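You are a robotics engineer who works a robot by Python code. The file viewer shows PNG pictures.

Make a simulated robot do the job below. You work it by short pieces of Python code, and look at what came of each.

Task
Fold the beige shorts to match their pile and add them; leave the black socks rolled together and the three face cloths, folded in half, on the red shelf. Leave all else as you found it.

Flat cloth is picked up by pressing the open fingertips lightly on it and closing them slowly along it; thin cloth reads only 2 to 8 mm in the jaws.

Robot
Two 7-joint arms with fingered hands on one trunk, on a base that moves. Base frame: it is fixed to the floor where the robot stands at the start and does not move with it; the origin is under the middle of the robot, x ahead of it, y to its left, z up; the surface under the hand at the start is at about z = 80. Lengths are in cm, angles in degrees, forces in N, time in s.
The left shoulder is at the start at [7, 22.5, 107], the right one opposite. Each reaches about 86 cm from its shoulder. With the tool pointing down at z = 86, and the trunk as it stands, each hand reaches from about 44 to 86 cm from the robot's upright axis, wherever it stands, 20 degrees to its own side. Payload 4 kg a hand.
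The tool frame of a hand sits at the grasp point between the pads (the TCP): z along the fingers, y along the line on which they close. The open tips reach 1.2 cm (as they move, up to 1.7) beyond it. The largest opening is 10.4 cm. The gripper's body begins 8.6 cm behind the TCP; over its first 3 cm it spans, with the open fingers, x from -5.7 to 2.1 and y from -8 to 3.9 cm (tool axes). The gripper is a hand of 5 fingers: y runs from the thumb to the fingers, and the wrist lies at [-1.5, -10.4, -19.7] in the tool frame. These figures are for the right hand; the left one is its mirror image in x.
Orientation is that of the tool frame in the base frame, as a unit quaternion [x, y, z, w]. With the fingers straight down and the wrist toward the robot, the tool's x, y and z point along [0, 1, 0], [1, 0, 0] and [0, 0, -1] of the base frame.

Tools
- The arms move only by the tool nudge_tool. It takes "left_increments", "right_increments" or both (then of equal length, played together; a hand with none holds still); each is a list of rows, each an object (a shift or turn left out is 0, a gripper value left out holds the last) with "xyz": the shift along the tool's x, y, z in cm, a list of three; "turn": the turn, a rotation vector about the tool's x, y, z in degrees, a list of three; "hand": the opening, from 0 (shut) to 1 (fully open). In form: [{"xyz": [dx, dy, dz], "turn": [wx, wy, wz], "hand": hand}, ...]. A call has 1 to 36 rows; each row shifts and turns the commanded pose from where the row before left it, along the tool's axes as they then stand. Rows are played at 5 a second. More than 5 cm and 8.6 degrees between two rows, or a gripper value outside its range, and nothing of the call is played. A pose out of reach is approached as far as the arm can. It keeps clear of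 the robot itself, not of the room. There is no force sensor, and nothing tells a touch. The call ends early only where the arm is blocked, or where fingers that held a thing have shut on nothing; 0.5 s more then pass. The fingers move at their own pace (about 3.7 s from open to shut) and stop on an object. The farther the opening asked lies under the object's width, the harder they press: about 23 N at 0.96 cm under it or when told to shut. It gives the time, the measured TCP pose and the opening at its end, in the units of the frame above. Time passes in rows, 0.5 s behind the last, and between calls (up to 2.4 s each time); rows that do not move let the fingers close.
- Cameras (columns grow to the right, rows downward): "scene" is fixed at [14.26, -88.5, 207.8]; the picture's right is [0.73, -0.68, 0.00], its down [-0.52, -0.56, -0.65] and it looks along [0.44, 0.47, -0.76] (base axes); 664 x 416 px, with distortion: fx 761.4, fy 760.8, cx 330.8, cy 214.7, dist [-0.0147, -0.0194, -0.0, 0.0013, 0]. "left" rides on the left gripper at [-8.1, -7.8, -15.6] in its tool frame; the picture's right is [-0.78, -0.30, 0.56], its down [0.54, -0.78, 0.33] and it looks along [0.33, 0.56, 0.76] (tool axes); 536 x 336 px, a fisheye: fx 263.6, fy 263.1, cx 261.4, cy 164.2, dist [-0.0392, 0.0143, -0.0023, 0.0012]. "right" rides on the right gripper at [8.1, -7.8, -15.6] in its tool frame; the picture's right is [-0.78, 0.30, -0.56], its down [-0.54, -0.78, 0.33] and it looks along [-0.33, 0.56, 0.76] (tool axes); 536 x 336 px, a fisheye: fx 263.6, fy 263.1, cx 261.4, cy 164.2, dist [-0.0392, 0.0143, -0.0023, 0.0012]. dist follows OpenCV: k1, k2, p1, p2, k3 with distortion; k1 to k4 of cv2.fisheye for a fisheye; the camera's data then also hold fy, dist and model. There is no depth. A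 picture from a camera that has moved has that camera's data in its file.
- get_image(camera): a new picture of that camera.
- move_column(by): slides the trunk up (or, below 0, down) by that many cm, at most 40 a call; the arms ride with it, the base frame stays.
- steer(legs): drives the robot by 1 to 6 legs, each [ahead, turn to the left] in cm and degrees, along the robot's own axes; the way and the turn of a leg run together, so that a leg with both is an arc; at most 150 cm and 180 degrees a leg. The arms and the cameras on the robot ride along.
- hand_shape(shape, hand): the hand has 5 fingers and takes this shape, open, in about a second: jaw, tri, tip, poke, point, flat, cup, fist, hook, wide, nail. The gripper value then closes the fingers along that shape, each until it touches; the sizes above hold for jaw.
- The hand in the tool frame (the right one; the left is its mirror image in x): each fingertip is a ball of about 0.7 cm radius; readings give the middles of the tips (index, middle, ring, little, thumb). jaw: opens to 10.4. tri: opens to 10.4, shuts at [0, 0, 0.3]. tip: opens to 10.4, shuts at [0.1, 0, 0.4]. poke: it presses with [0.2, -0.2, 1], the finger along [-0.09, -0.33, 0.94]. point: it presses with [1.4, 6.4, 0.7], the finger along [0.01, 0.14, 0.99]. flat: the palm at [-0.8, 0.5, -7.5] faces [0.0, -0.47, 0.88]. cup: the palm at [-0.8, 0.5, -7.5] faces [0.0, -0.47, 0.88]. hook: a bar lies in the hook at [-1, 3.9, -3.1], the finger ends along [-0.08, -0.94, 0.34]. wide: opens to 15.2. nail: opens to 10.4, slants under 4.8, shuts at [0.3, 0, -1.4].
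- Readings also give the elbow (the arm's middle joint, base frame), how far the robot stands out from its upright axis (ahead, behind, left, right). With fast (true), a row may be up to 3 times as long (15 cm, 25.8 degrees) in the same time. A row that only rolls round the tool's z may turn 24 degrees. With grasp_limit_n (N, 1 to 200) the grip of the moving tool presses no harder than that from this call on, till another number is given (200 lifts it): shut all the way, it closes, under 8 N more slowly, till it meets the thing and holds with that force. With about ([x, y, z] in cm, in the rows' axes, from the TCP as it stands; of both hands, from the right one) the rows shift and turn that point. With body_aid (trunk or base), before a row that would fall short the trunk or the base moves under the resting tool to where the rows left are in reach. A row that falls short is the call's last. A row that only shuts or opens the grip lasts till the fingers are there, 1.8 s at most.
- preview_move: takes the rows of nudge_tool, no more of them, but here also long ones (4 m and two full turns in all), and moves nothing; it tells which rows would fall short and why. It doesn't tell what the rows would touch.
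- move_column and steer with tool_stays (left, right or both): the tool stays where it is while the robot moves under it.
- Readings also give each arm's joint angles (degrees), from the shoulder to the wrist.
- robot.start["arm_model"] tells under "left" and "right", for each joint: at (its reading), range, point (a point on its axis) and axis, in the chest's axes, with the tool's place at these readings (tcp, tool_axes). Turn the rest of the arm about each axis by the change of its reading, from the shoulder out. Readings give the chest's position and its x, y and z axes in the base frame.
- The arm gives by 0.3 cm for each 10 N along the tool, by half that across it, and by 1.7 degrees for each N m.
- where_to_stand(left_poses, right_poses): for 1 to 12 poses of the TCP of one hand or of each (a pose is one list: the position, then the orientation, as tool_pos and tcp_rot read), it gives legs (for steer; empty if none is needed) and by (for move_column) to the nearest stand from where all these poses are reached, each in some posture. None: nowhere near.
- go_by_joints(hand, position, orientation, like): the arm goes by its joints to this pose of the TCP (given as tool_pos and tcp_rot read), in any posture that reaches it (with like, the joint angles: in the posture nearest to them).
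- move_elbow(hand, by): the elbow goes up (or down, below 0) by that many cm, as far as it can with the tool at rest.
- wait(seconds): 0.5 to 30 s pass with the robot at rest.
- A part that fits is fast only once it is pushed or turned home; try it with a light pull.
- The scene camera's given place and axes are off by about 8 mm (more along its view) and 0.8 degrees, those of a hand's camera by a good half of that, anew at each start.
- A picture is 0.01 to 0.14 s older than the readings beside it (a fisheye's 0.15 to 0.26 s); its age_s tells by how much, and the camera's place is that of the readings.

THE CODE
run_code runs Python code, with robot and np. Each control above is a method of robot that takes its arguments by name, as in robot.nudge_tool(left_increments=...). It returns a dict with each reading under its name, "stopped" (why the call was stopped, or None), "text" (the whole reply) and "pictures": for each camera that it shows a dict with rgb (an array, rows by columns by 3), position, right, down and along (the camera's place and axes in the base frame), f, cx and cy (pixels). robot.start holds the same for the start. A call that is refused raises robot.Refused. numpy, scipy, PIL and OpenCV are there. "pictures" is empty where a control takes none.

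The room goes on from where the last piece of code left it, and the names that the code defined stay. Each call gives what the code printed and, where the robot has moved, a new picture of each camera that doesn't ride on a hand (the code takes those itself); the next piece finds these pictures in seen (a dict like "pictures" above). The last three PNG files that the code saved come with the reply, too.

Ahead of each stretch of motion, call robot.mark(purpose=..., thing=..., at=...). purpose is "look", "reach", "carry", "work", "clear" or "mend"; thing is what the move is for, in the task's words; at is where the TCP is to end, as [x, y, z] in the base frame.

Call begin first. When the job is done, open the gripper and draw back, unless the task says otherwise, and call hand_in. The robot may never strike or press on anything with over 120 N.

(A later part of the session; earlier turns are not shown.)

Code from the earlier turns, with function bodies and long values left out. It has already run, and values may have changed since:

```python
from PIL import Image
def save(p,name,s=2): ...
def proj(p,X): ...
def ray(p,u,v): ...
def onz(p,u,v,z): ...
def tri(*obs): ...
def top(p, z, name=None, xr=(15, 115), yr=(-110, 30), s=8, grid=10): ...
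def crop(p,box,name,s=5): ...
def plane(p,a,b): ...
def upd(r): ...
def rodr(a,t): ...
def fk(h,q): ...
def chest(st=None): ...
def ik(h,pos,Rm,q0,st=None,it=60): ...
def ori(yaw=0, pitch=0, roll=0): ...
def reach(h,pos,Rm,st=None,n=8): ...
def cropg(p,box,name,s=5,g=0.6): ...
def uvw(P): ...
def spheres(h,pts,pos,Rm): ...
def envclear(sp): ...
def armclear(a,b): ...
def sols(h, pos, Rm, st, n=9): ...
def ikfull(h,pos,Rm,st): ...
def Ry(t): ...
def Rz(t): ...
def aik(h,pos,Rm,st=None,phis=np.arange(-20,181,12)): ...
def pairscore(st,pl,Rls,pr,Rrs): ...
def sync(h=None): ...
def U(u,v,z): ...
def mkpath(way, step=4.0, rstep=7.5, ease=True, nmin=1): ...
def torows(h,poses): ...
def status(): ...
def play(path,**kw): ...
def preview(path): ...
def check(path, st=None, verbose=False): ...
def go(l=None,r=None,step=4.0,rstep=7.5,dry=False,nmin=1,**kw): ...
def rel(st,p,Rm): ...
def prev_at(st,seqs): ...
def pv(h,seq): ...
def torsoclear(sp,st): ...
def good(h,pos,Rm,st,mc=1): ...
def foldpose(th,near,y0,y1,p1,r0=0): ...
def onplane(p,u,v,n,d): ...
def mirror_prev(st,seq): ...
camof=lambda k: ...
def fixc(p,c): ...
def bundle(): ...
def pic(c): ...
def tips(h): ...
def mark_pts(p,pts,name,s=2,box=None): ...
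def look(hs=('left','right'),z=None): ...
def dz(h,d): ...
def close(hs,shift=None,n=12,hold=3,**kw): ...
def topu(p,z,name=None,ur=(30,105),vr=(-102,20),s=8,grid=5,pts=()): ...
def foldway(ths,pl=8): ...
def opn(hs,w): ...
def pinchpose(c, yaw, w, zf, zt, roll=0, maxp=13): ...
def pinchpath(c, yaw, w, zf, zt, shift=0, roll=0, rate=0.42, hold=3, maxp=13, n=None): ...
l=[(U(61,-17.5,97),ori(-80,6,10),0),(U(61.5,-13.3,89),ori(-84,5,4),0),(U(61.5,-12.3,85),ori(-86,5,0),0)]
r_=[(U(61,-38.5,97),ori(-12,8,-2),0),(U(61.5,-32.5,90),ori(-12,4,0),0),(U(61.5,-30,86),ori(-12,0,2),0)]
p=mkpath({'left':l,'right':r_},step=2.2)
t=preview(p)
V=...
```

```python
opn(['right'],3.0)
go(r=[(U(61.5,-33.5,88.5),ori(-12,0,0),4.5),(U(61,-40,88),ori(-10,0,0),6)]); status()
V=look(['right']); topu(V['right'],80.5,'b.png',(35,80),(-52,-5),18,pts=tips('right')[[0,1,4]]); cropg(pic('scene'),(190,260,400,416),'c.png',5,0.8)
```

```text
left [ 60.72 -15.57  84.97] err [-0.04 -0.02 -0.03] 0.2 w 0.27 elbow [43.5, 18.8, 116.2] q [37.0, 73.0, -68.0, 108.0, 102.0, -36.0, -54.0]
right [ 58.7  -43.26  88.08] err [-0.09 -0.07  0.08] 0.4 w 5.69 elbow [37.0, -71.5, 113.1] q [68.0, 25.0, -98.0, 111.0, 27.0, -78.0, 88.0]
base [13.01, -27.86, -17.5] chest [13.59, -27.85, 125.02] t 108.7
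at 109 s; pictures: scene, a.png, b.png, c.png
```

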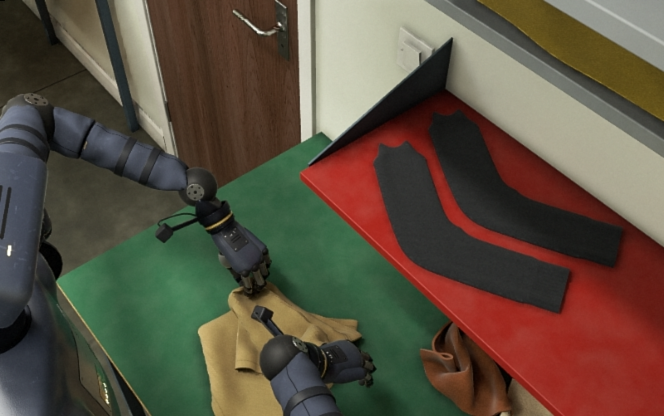

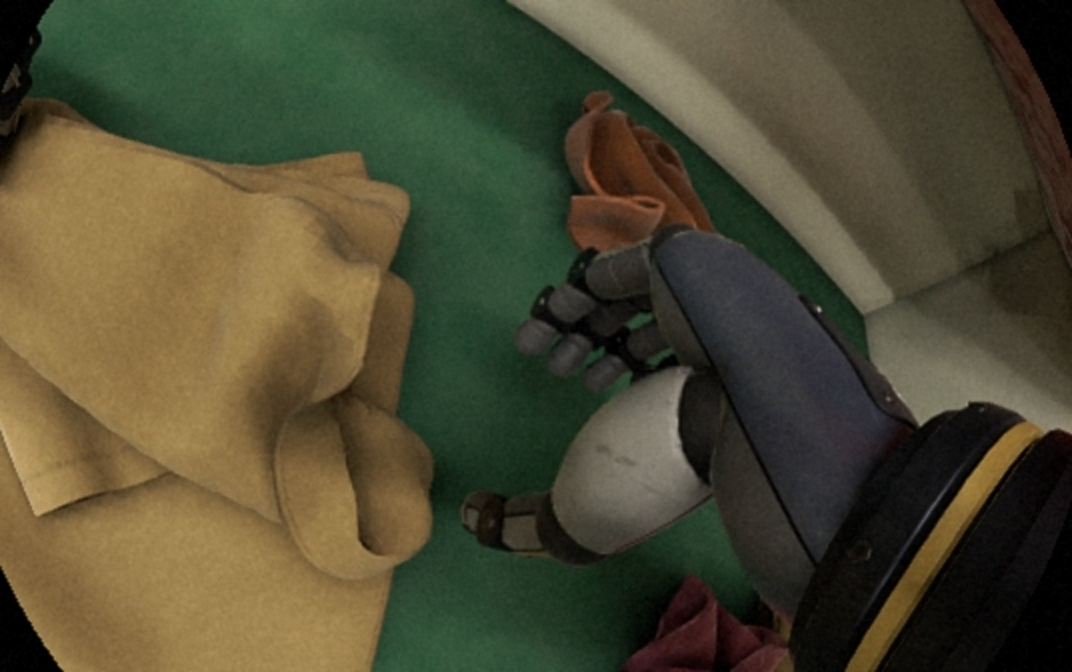

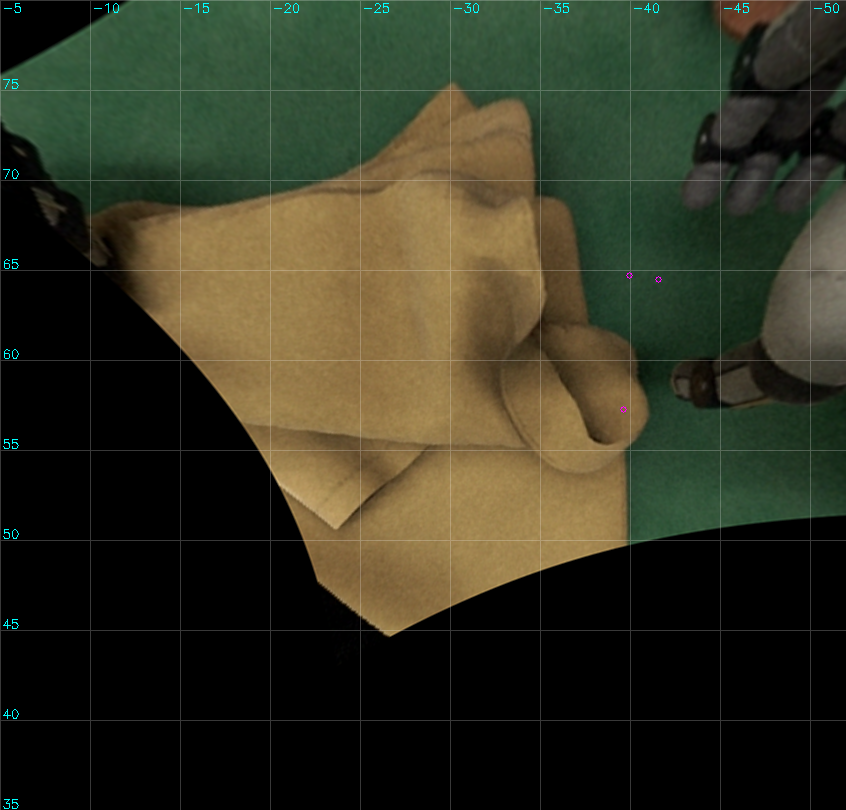

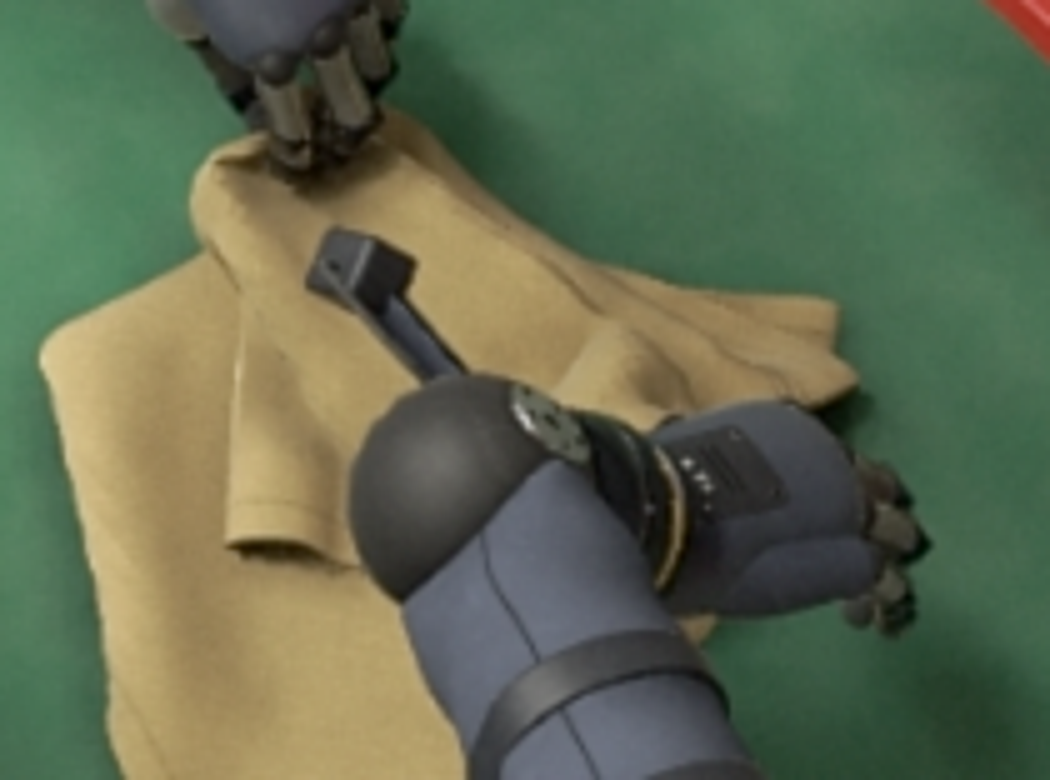

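```python
V6=V['right']
robot.mark(purpose='mend',thing='beige shorts',at=U(65.4,-35.2,81.1).round(1).tolist())
go(r=[(U(65.4,-37.5,86.5),ori(3,0,0),4.2),(U(65.5,-36.2,84),ori(5,0,0),4.2)],step=2); status()
V=look(['right'],z=80.4); cropg(pic('scene'),(290,290,400,416),'c.png',7,0.8)
```

```text
left [ 60.71 -15.6   84.99] err [-0.05 -0.05 -0.01] 0.3 w 0.27 elbow [43.5, 18.8, 116.2] q [37.0, 73.0, -68.0, 108.0, 102.0, -36.0, -54.0]
right [ 63.39 -39.69  84.14] err [-0.09 -0.06  0.14] 0.3 w 4.21 elbow [38.9, -68.4, 112.3] q [67.0, 18.0, -100.0, 96.0, 29.0, -61.0, 74.0]
base [13.01, -27.86, -17.5] chest [13.57, -27.88, 124.99] t 110.3
at 110 s; pictures: scene, a.png, c.png
```

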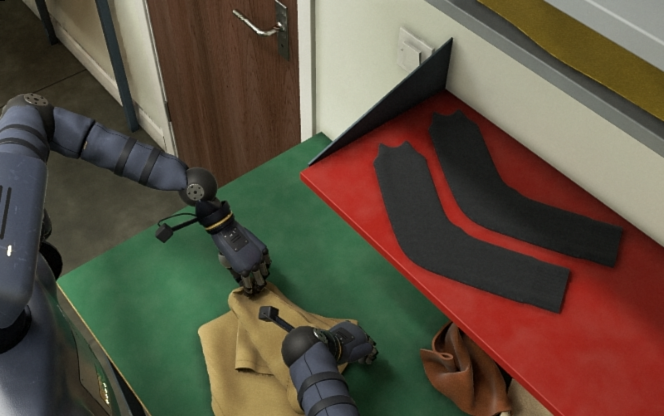

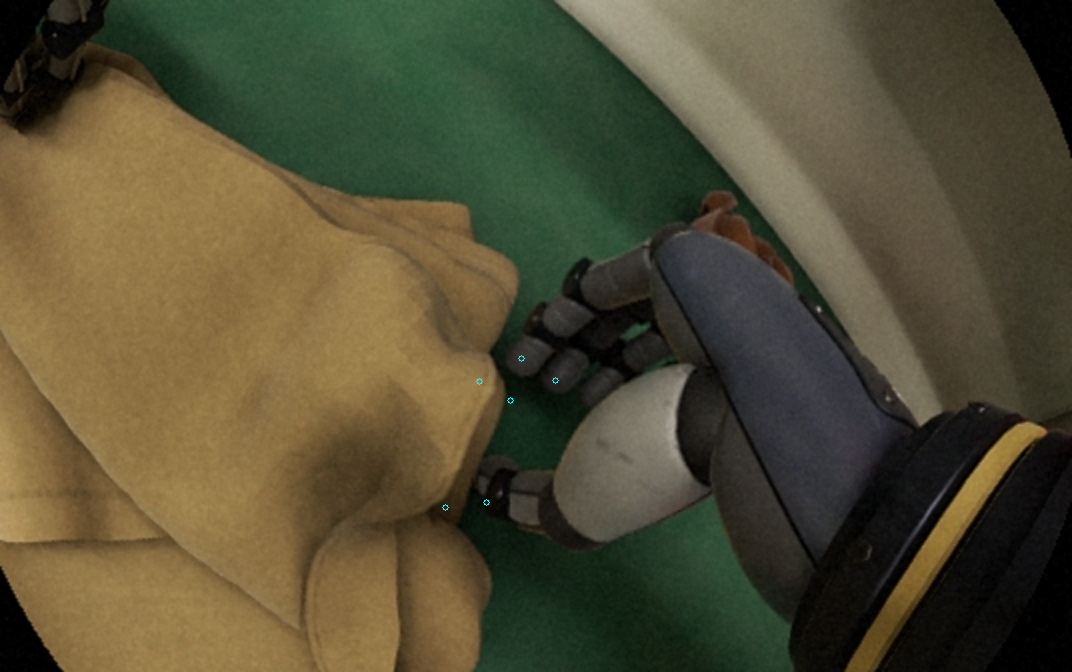

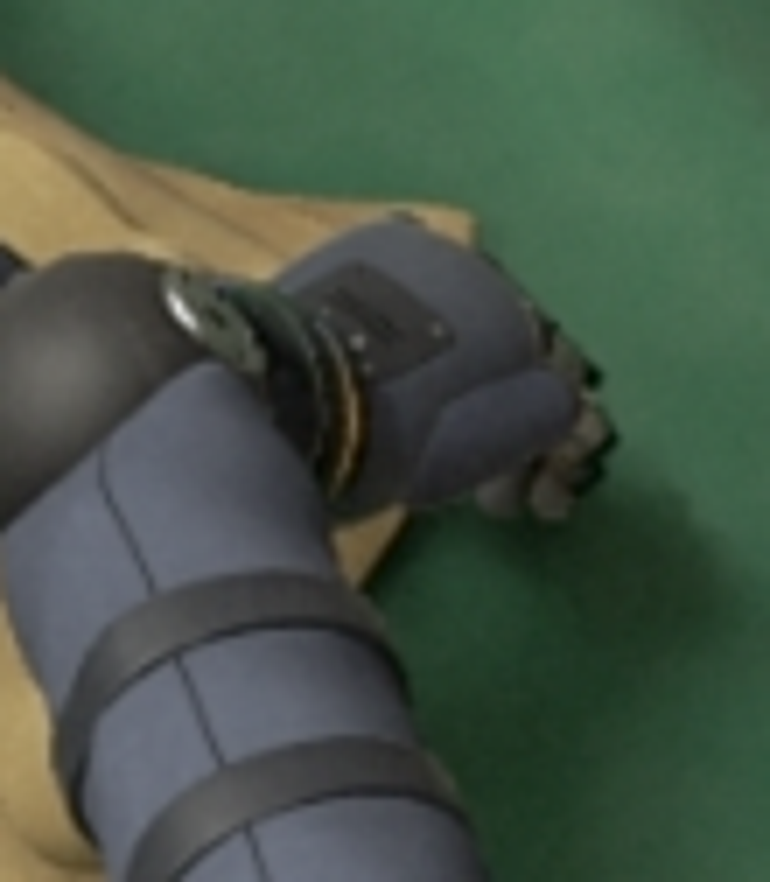

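```python
def t2(p,a,q,b):
    X,e=tri((p,a[0]/2-.25,a[1]/2-.25),(q,b[0]/2-.25,b[1]/2-.25)); return uvw(X).round(1),e[0]
Vr=V['right']
for nm,a,b in [('A corner',(378,268),(489,366)),('B corner',(413,295),(502,385)),('A low',(360,372),(452,490)),('band1',(360,153),(468,205)),('band2',(409,200),(518,275)),('curl',(433,470),(491,585)),('leg/B',(398,415),(459,527))]:
    print(nm,t2(V6,a,Vr,b))
a=np.array(Image.fromarray((255*(V6['rgb']/255.)**.8).astype(np.uint8)).crop((140,60,240,300)).resize((400,960),Image.BICUBIC))
b=np.array(Image.fromarray((255*(Vr['rgb']/255.)**.8).astype(np.uint8)).crop((170,90,290,330)).resize((480,960),Image.BICUBIC))
Image.fromarray(np.hstack([a,b])).save('a.png')
```

```text
A corner (array([ 65. , -33.4,  86.9]), 0.01)
B corner (array([ 69.4, -36.8,  79.2]), 0.09)
A low (array([ 61. , -34.3,  86.8]), 0.1)
band1 (array([ 76.1, -30.1,  79.9]), 0.17)
band2 (array([ 73.4, -34. ,  81.3]), 0.1)
curl (array([ 60.8, -40.9,  78.9]), 0.17)
leg/B (array([ 62.2, -37.9,  80. ]), 0.06)
at 110 s; pictures: a.png
```

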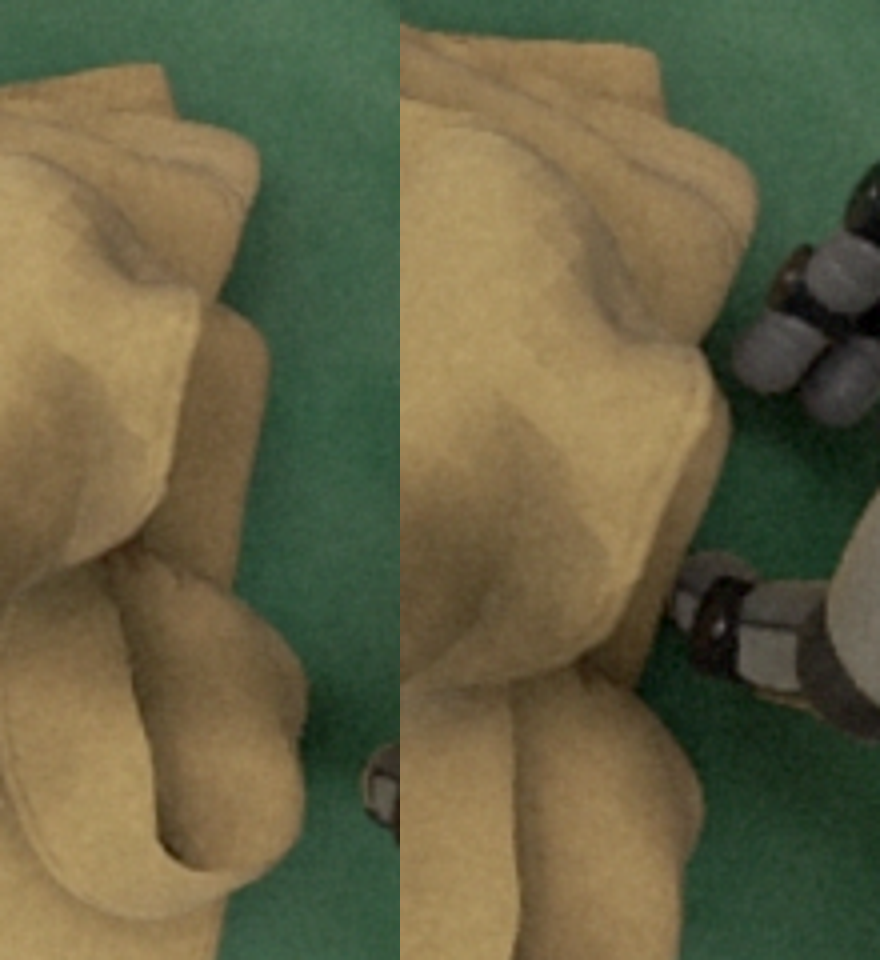

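```python
s0,pp=pinchpath(U(65.2,-34.4,0),5,4.2,80.62,80.6,shift=-0.3,roll=2,maxp=5)
go(r=[(U(65.3,-35.6,82.4),s0[1],4.2),(s0[0]+[0,0,0.8],s0[1],4.2),(s0[0],s0[1],4.2)],step=0.9); status(); print(uvw(tips('right')).round(2))
V=look(['right'])
```

```text
left [ 60.68 -15.58  85.  ] err [-0.08 -0.03 -0.  ] 0.2 w 0.27 elbow [43.5, 18.8, 116.2] q [37.0, 73.0, -68.0, 108.0, 102.0, -36.0, -54.0]
right [ 63.18 -37.88  81.24] err [-0.1  -0.06  0.27] 0.2 w 4.21 elbow [38.4, -67.0, 109.9] q [63.0, 16.0, -100.0, 92.0, 24.0, -58.0, 76.0]
base [13.01, -27.86, -17.5] chest [13.52, -27.86, 125.0] t 111.9
[[ 67.81 -33.43  80.97]
 [ 68.07 -35.19  80.93]
 [ 68.39 -36.76  81.24]
 [ 68.75 -38.29  82.42]
 [ 62.15 -34.93  80.83]]
at 112 s; pictures: scene, a.png
```

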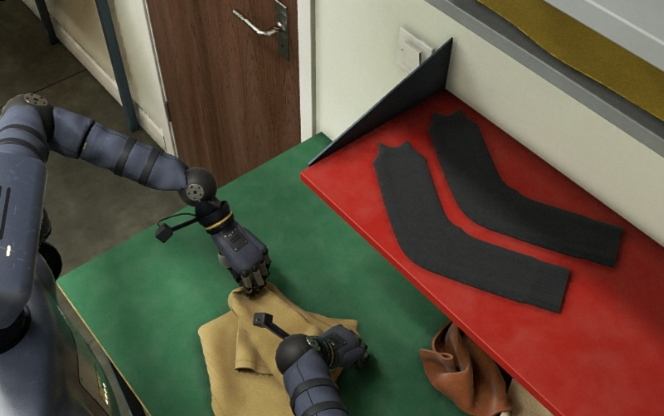

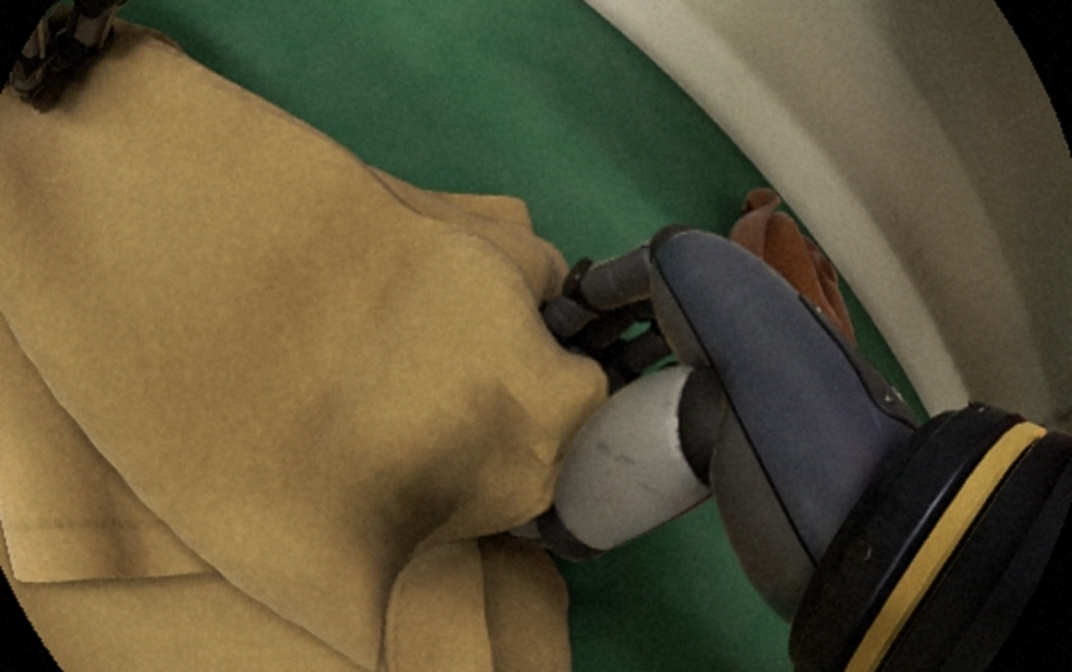

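```python
play({'right':pp}); status(); print(uvw(tips('right')).round(2))
go([(U(62.5,-12.5,92),ori(-84,5,4),0)],[(U(64,-34.8,90),ori(0,2,0),0)],step=1.5); status()
V=look(); cropg(pic('scene'),(190,260,400,416),'c.png',5,0.8)
```

```text
left [ 60.7  -15.62  84.99] err [-0.06 -0.07 -0.01] 0.3 w 0.27 elbow [43.5, 18.7, 116.3] q [37.0, 73.0, -68.0, 108.0, 102.0, -36.0, -55.0]
right [ 62.95 -38.01  81.26] err [-0.03 -0.16  0.29] 0.2 w 0.55 elbow [37.7, -67.6, 109.4] q [61.0, 18.0, -101.0, 95.0, 17.0, -58.0, 81.0]
base [13.01, -27.86, -17.5] chest [13.55, -27.89, 125.1] t 115.0
[[ 65.98 -33.67  80.95]
 [ 66.2  -35.67  80.88]
 [ 65.66 -37.27  81.15]
 [ 65.97 -38.84  82.35]
 [ 64.55 -34.48  81.24]]
left [ 61.75 -15.87  91.92] err [ 0.   -0.06 -0.08] 0.2 w 0.23 elbow [42.6, 20.1, 119.3] q [42.0, 78.0, -64.0, 117.0, 96.0, -38.0, -43.0]
right [ 61.99 -38.21  90.06] err [-0.07 -0.05  0.06] 0.3 w 0.0 elbow [39.5, -68.4, 113.6] q [70.0, 18.0, -96.0, 105.0, 29.0, -74.0, 80.0]
base [13.01, -27.86, -17.5] chest [13.61, -27.86, 125.04] t 117.4
at 119 s; pictures: scene, a.png, b.png, c.png
```

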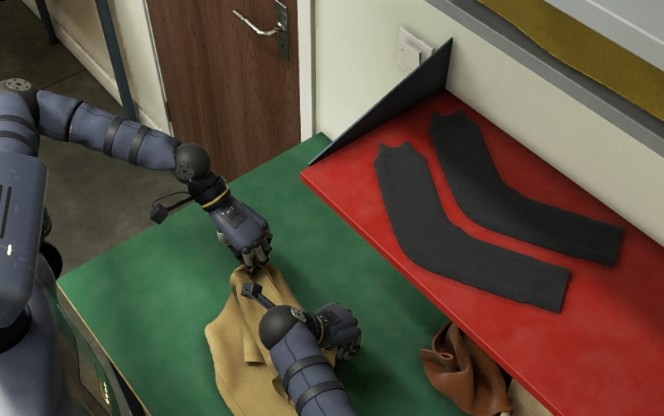

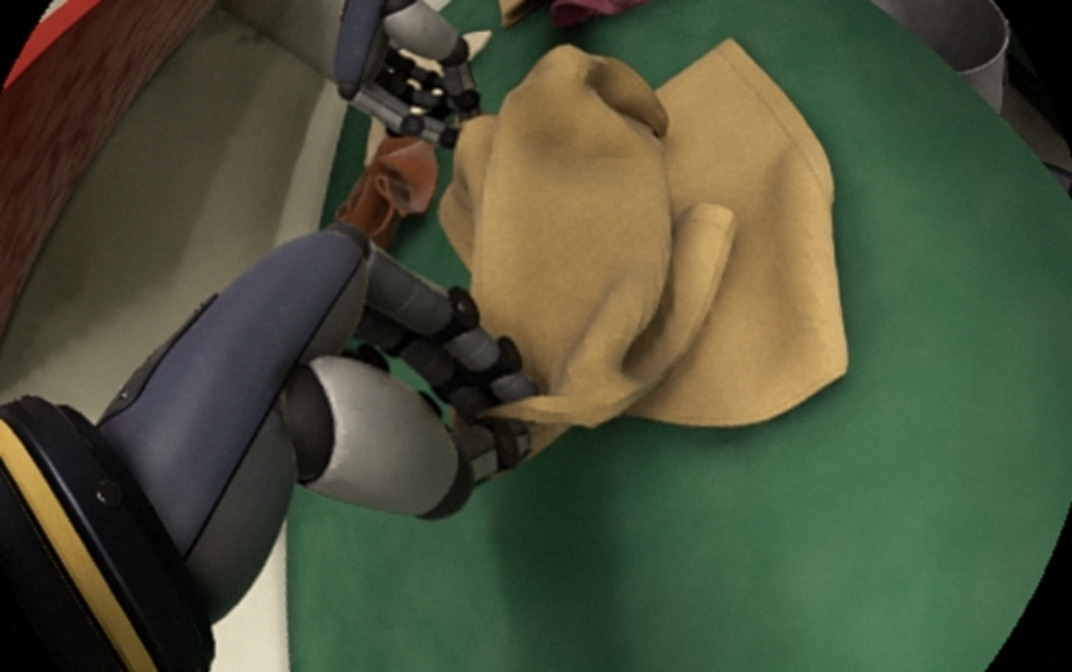

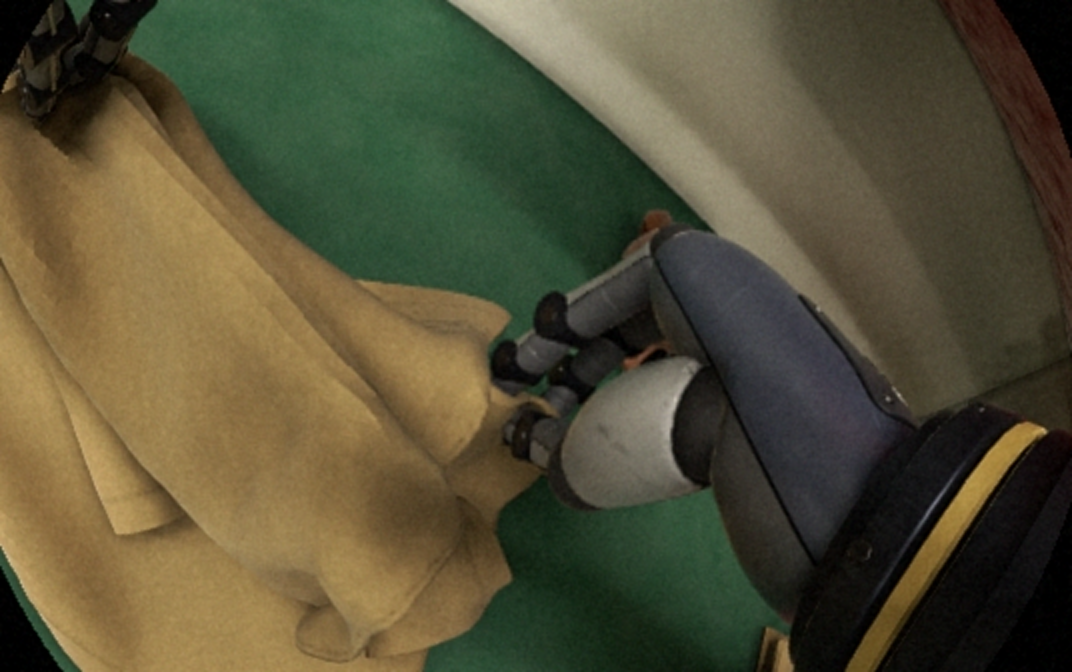

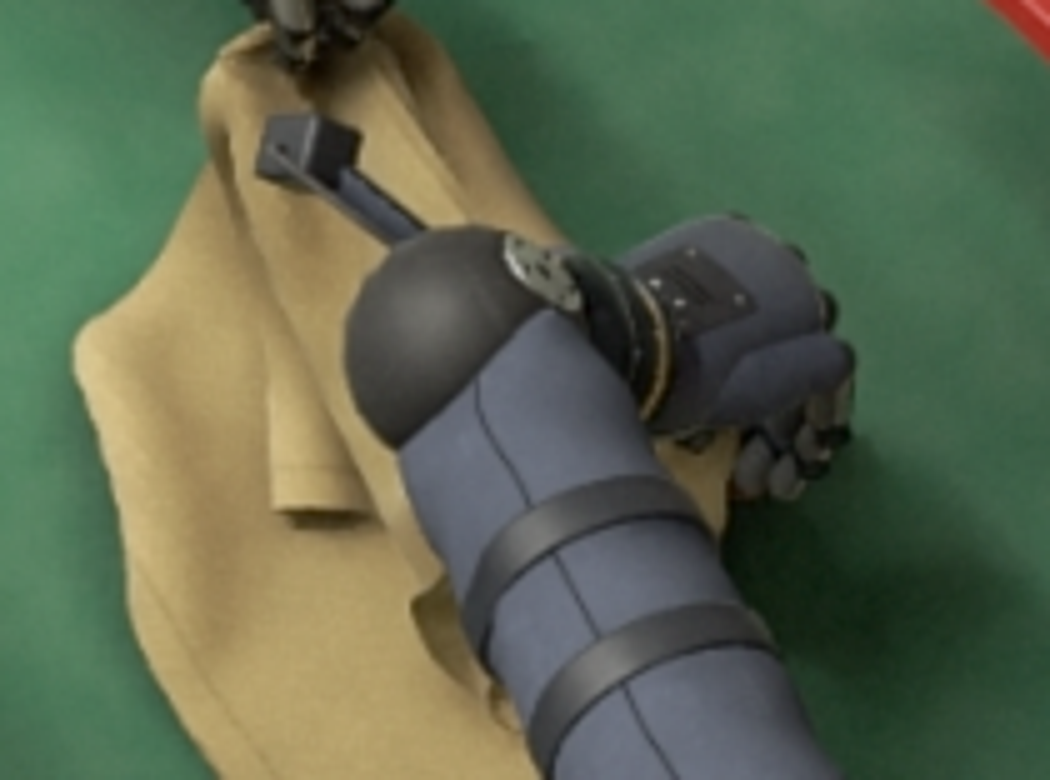

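```python
robot.mark(purpose='carry',thing='beige shorts',at=U(60,-50,111).round(1).tolist())
l=[(U(61.5,-17,100),ori(-80,6,12),0),(U(60.5,-27.5,111),ori(-76,8,24),0)]
r_=[(U(62.5,-39.5,100),ori(-6,10,-3),0),(U(61,-50,111),ori(-12,22,-6),0)]
p=mkpath({'left':l,'right':r_},step=2.2); t=preview(p); print(check(p),t[:200])
if t.startswith('every'):
    play(p); status(); V=look()
```

```text
(14, {'left': (6.8, 'red', 9), 'right': (5.9, 'red', 8), 'arms': (7.9, 13)}, {'left': [54.0, 9.0, 117.0], 'right': [32.0, -79.0, 124.0]}) every row is in reach
left fingertips at the last pose, as now bent (base frame): [[58.6, -31.8, 110.4], [60.3, -31.4, 111.2], [61.4, -30.3, 112.1], [62.2, -30.0, 113.8], [58.9, -30.2, 110.8]]
right f
left [ 58.86 -30.76 110.97] err [-0.09 -0.08 -0.03] 0.2 w 0.23 elbow [54.0, 9.1, 117.59] q [68.0, 52.0, -58.0, 141.0, 53.0, -76.0, 19.0]
right [ 58.22 -53.24 111.07] err [-0.03 -0.07  0.07] 0.4 w 0.0 elbow [32.2, -78.7, 123.9] q [87.0, 42.0, -86.0, 135.0, 31.0, -95.0, 82.0]
base [13.01, -27.86, -17.5] chest [13.6, -27.88, 124.95] t 121.9
at 123 s; pictures: scene, a.png, b.png
```

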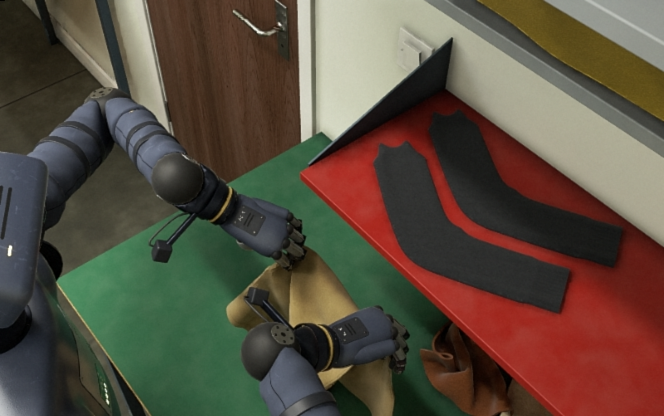

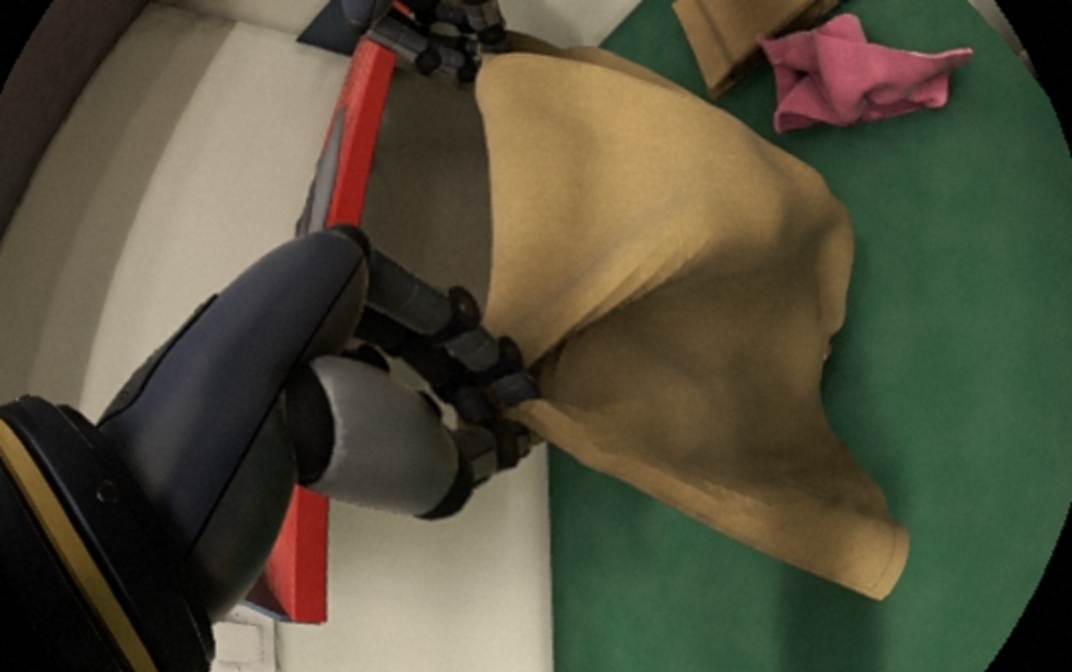

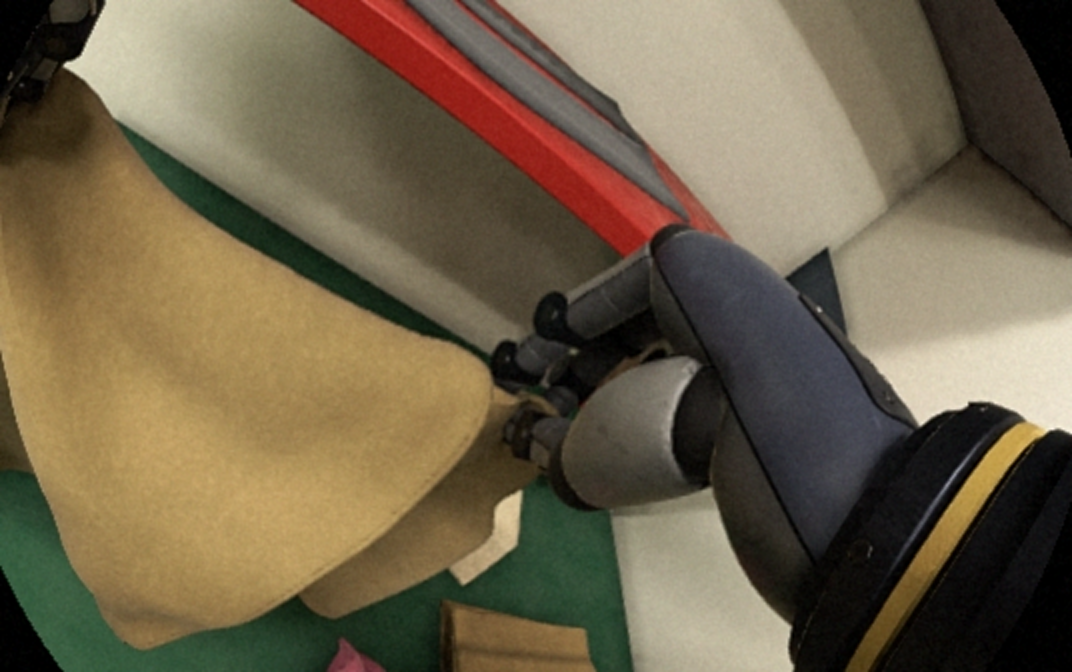

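```python
Vl,Vr=V['left'],V['right']; Sn=pic('scene')
def epi(p,a,q,name=None,zs=range(80,113,4),s=2):
    pts=[onz(p,a[0]/2-.25,a[1]/2-.25,z) for z in zs]; print([(z,(proj(q,X)*2).round().tolist()) for z,X in zip(zs,pts)])
epi(Vr,(140,645),Vl); epi(Vr,(330,617),Vl); epi(Vl,(885,598),Sn)
cropg(Sn,(200,230,440,416),'a.png',5,0.8)
```

```text
[(80, [886.0, 247.0]), (84, [873.0, 232.0]), (88, [858.0, 214.0]), (92, [838.0, 192.0]), (96, [813.0, 167.0]), (100, [782.0, 135.0]), (104, [740.0, 98.0]), (108, [686.0, 53.0]), (112, [614.0, 1.0])]
[(80, [772.0, 152.0]), (84, [762.0, 142.0]), (88, [750.0, 130.0]), (92, [736.0, 116.0]), (96, [718.0, 100.0]), (100, [695.0, 80.0]), (104, [666.0, 56.0]), (108, [628.0, 26.0]), (112, [576.0, -11.0])]
[(80, [499.0, 637.0]), (84, [487.0, 628.0]), (88, [475.0, 618.0]), (92, [462.0, 607.0]), (96, [448.0, 596.0]), (100, [433.0, 584.0]), (104, [418.0, 571.0]), (108, [401.0, 558.0]), (112, [383.0, 544.0])]
at 125 s; pictures: a.png
```

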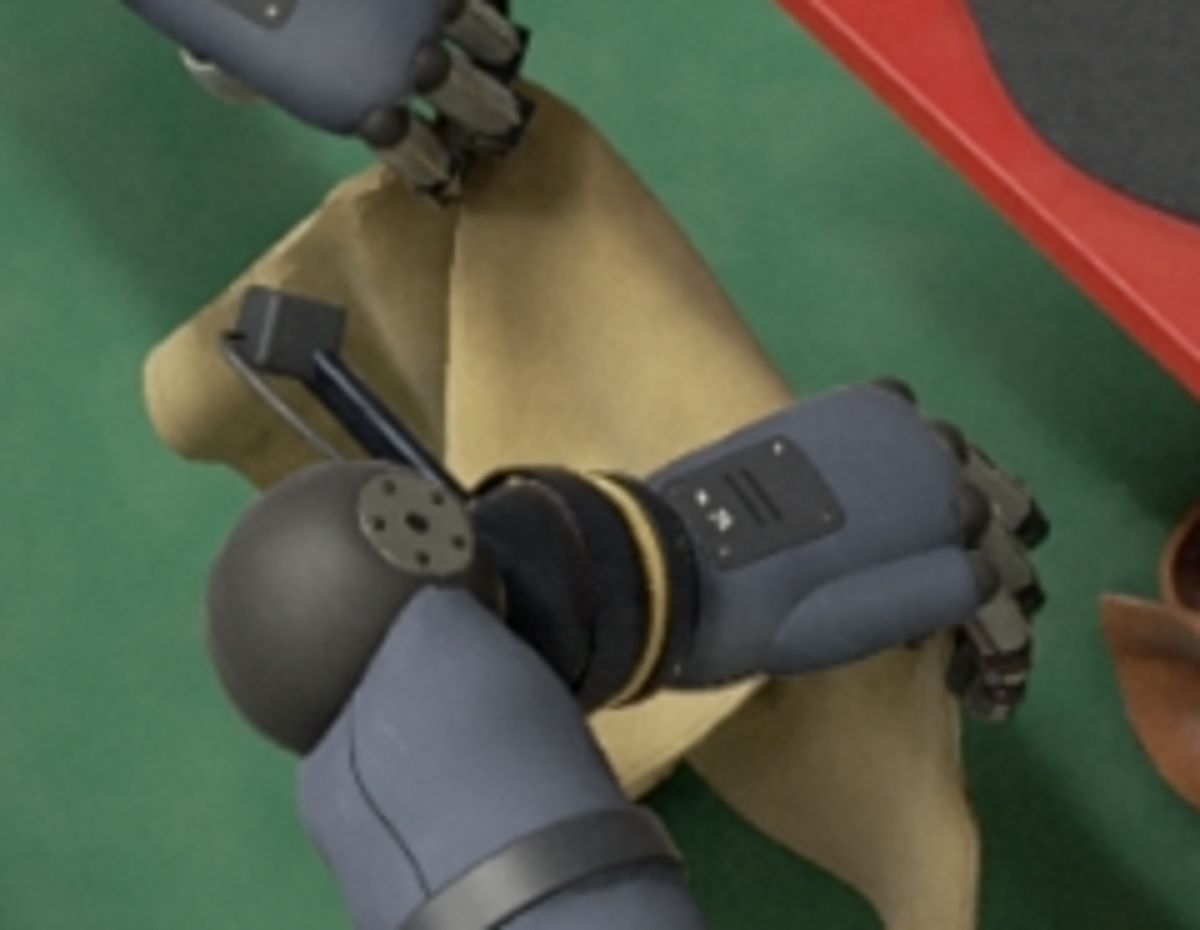

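```python
robot.mark(purpose='mend',thing='beige shorts',at=U(47,-32,84).round(1).tolist())
l=[(U(62,-18,106),ori(-78,8,20),0),(U(58,-11,97),ori(-82,5,8),0),(U(47,-10,84.5),ori(-86,5,0),0)]
r_=[(U(62.5,-40.5,106),ori(-10,18,-5),0),(U(58.5,-33.5,97),ori(-8,6,0),0),(U(47,-32.5,84.5),ori(-8,0,0),0)]
p=mkpath({'left':l,'right':r_},step=2.6); t=preview(p); print(check(p),t[:300])
```

```text
(17, {'left': (5.8, 'red', 3), 'right': (5.1, 'red', 3), 'arms': (8.1, 0)}, {'left': [38.0, 22.0, 123.0], 'right': [37.0, -66.0, 107.0]}) every row is in reach
left fingertips at the last pose, as now bent (base frame): [[45.6, -13.5, 84.1], [47.6, -13.5, 84.2], [49.2, -12.6, 84.5], [50.7, -12.6, 85.7], [46.4, -12.0, 84.3]]
right fingertips at the last pose, as now bent (base frame): [[45.8, -33.9, 84.2], [45.9, -36.4, 84.1], [44.8, -
at 125 s; pictures: scene
```

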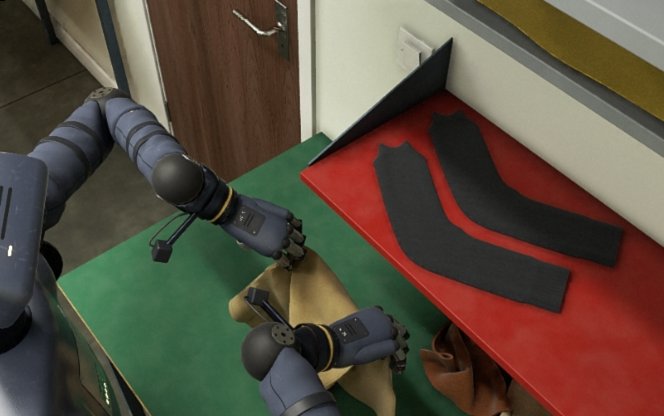

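```python
play(p); status(); V=look()
```

```text
left [ 46.34 -12.56  84.47] err [-0.06 -0.07 -0.03] 0.6 w 0.23 elbow [38.4, 22.4, 122.6] q [27.0, 88.0, -79.0, 130.0, 81.0, -15.0, -41.0]
right [ 45.11 -35.01  84.6 ] err [-0.09 -0.06  0.1 ] 0.3 w 0.0 elbow [37.4, -65.9, 107.2] q [58.0, 15.0, -109.0, 124.0, 13.0, -97.0, 105.0]
base [13.01, -27.87, -17.5] chest [13.58, -27.86, 124.95] t 128.3
at 129 s; pictures: scene, a.png, b.png
```

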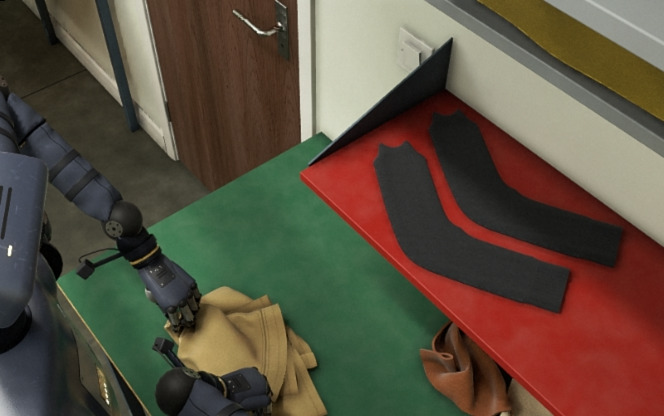

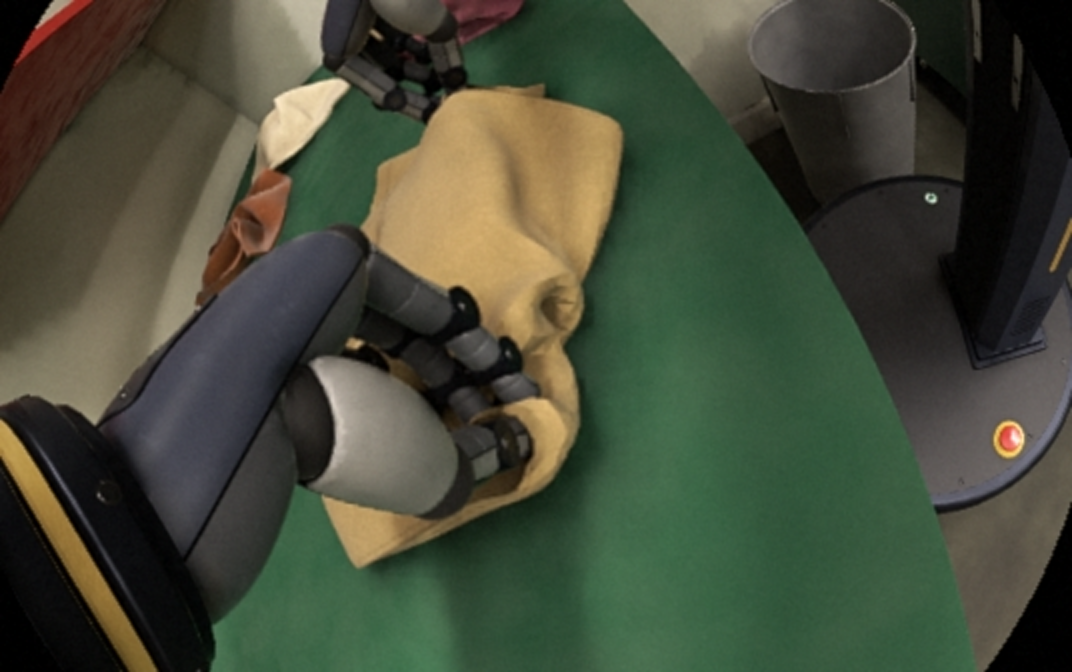

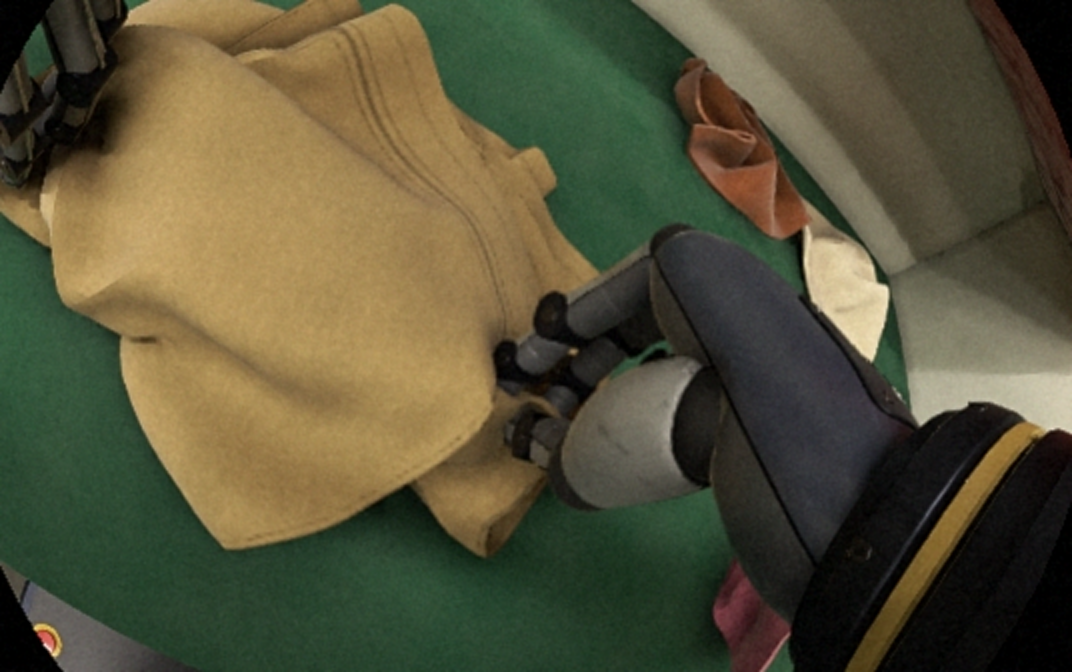

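```python
opn(['left','right'],3.0)
l=[(U(48,-9,89),ori(-84,5,0),4),(U(54,-8,92),ori(-60,0,0),5.5)]
r_=[(U(48,-35,88),ori(-8,0,0),4),(U(56,-44,92),ori(-5,0,0),5.5)]
go(l,r_); status(); V=look(['left','right'])
Sn=pic('scene'); a=topu(Sn,81,None,(32,78),(-52,0),12); b=topu(V['right'],81,None,(32,78),(-52,0),12)
Image.fromarray(np.hstack([a,b])).save('c.png')
```

```text
left [ 53.47 -10.82  92.  ] err [-0.03  0.04 -0.  ] 0.2 w 5.42 elbow [36.6, 23.1, 126.4] q [37.0, 96.0, -73.0, 137.0, 57.0, -26.0, 12.0]
right [ 53.52 -46.99  92.11] err [-0.06 -0.07  0.11] 0.3 w 5.5 elbow [33.1, -76.7, 116.49] q [73.0, 37.0, -99.0, 126.0, 30.0, -78.0, 86.0]
base [13.01, -27.86, -17.5] chest [13.55, -27.85, 125.0] t 131.8
at 132 s; pictures: scene, a.png, b.png, c.png
```

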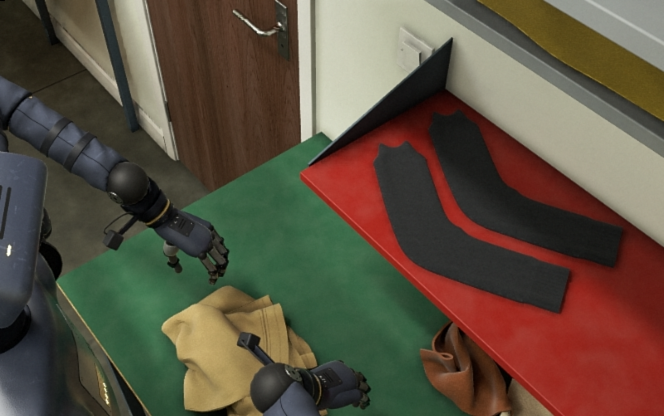

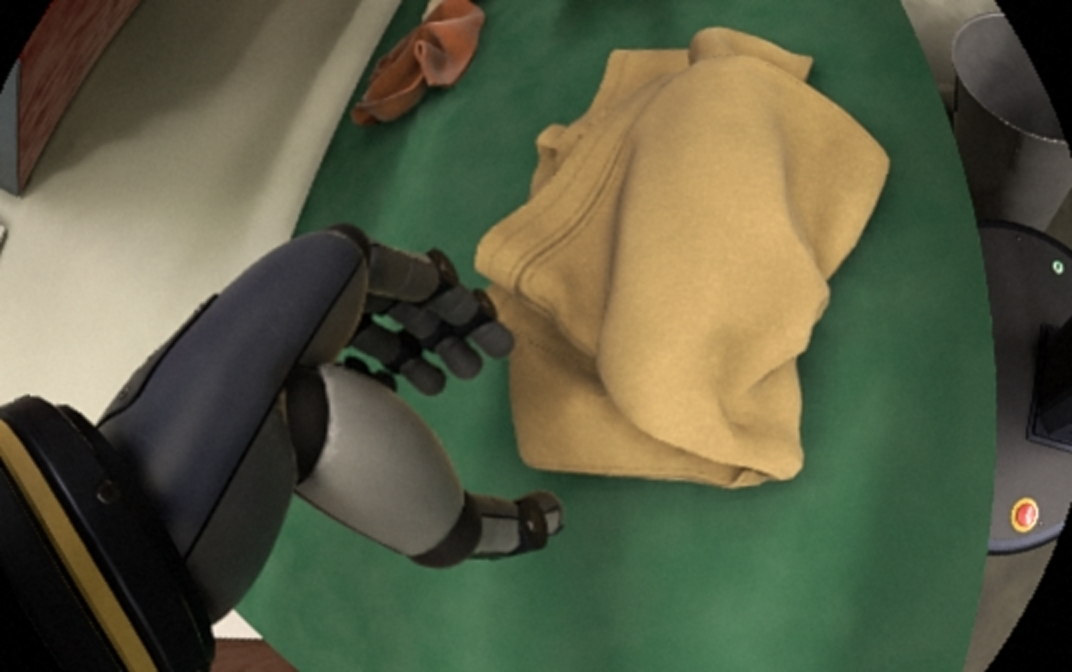

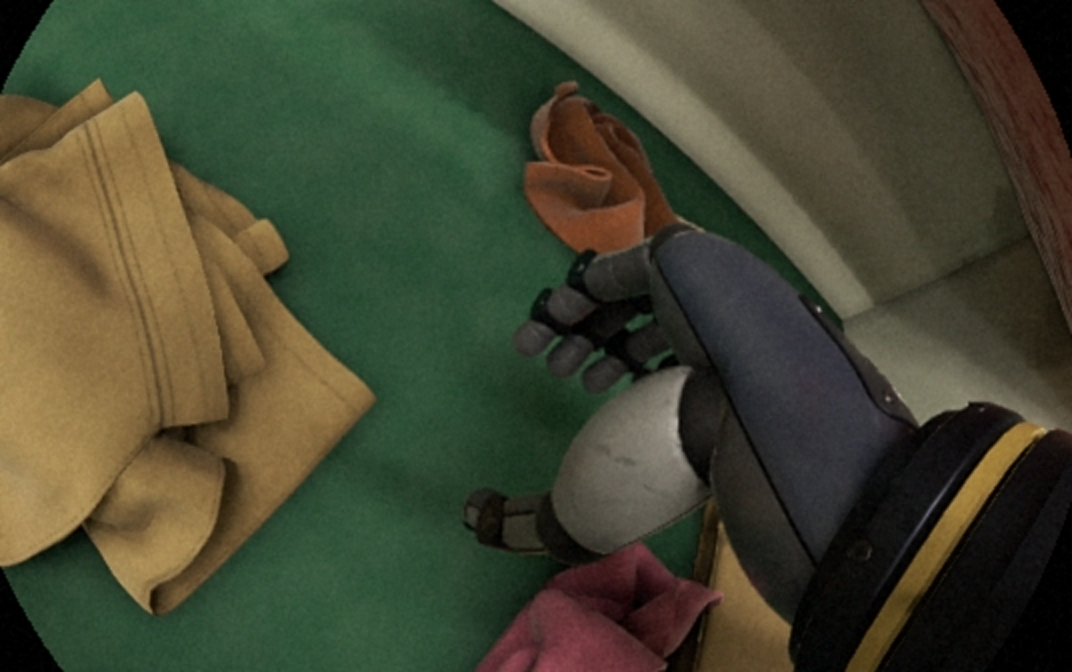

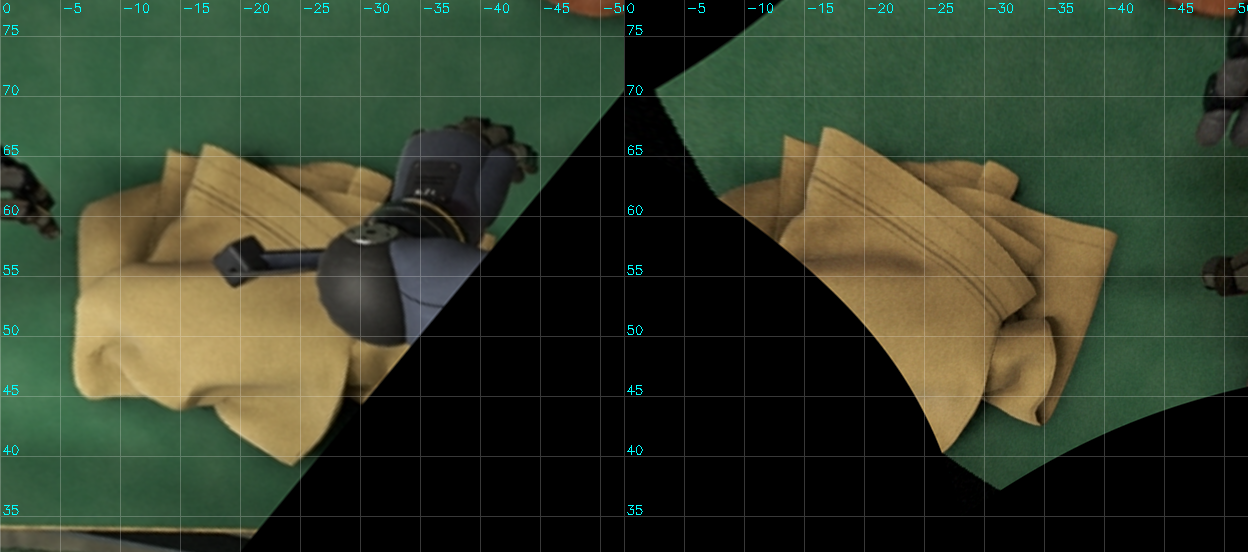

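```python
Vl,Vr=V['left'],V['right']; V7=dict(V); S7=Sn
cropg(Vr,(20,20,200,320),'a.png',4,0.8); cropg(Vl,(220,0,430,200),'b.png',5,0.8)
epi(Vr,(228,418),Vl,zs=range(80,88)); epi(Vr,(162,427),Vl,zs=range(80,88)); epi(Vr,(264,366),Vl,zs=range(80,88)); epi(Vr,(137,92),Vl,zs=range(80,88))
print(t2(Vr,(375,400),Vl,(612,50)), t2(Vr,(137,92),Sn,(560,607)))
```

```text
[(80, [672.0, 92.0]), (81, [669.0, 82.0]), (82, [666.0, 72.0]), (83, [663.0, 62.0]), (84, [660.0, 51.0]), (85, [657.0, 40.0]), (86, [653.0, 28.0]), (87, [649.0, 17.0])]
[(80, [701.0, 115.0]), (81, [698.0, 104.0]), (82, [694.0, 93.0]), (83, [690.0, 81.0]), (84, [687.0, 69.0]), (85, [682.0, 56.0]), (86, [678.0, 44.0]), (87, [674.0, 30.0])]
[(80, [630.0, 97.0]), (81, [628.0, 88.0]), (82, [626.0, 78.0]), (83, [624.0, 68.0]), (84, [622.0, 57.0]), (85, [619.0, 47.0]), (86, [617.0, 35.0]), (87, [614.0, 24.0])]
[(80, [470.0, 327.0]), (81, [470.0, 312.0]), (82, [471.0, 297.0]), (83, [471.0, 281.0]), (84, [472.0, 265.0]), (85, [473.0, 247.0]), (86, [474.0, 229.0]), (87, [475.0, 209.0])]
(array([ 59. , -41.1,  80.3]), 0.3) (array([ 64.7, -19.4,  84.8]), 0.1)
at 132 s; pictures: a.png, b.png
```

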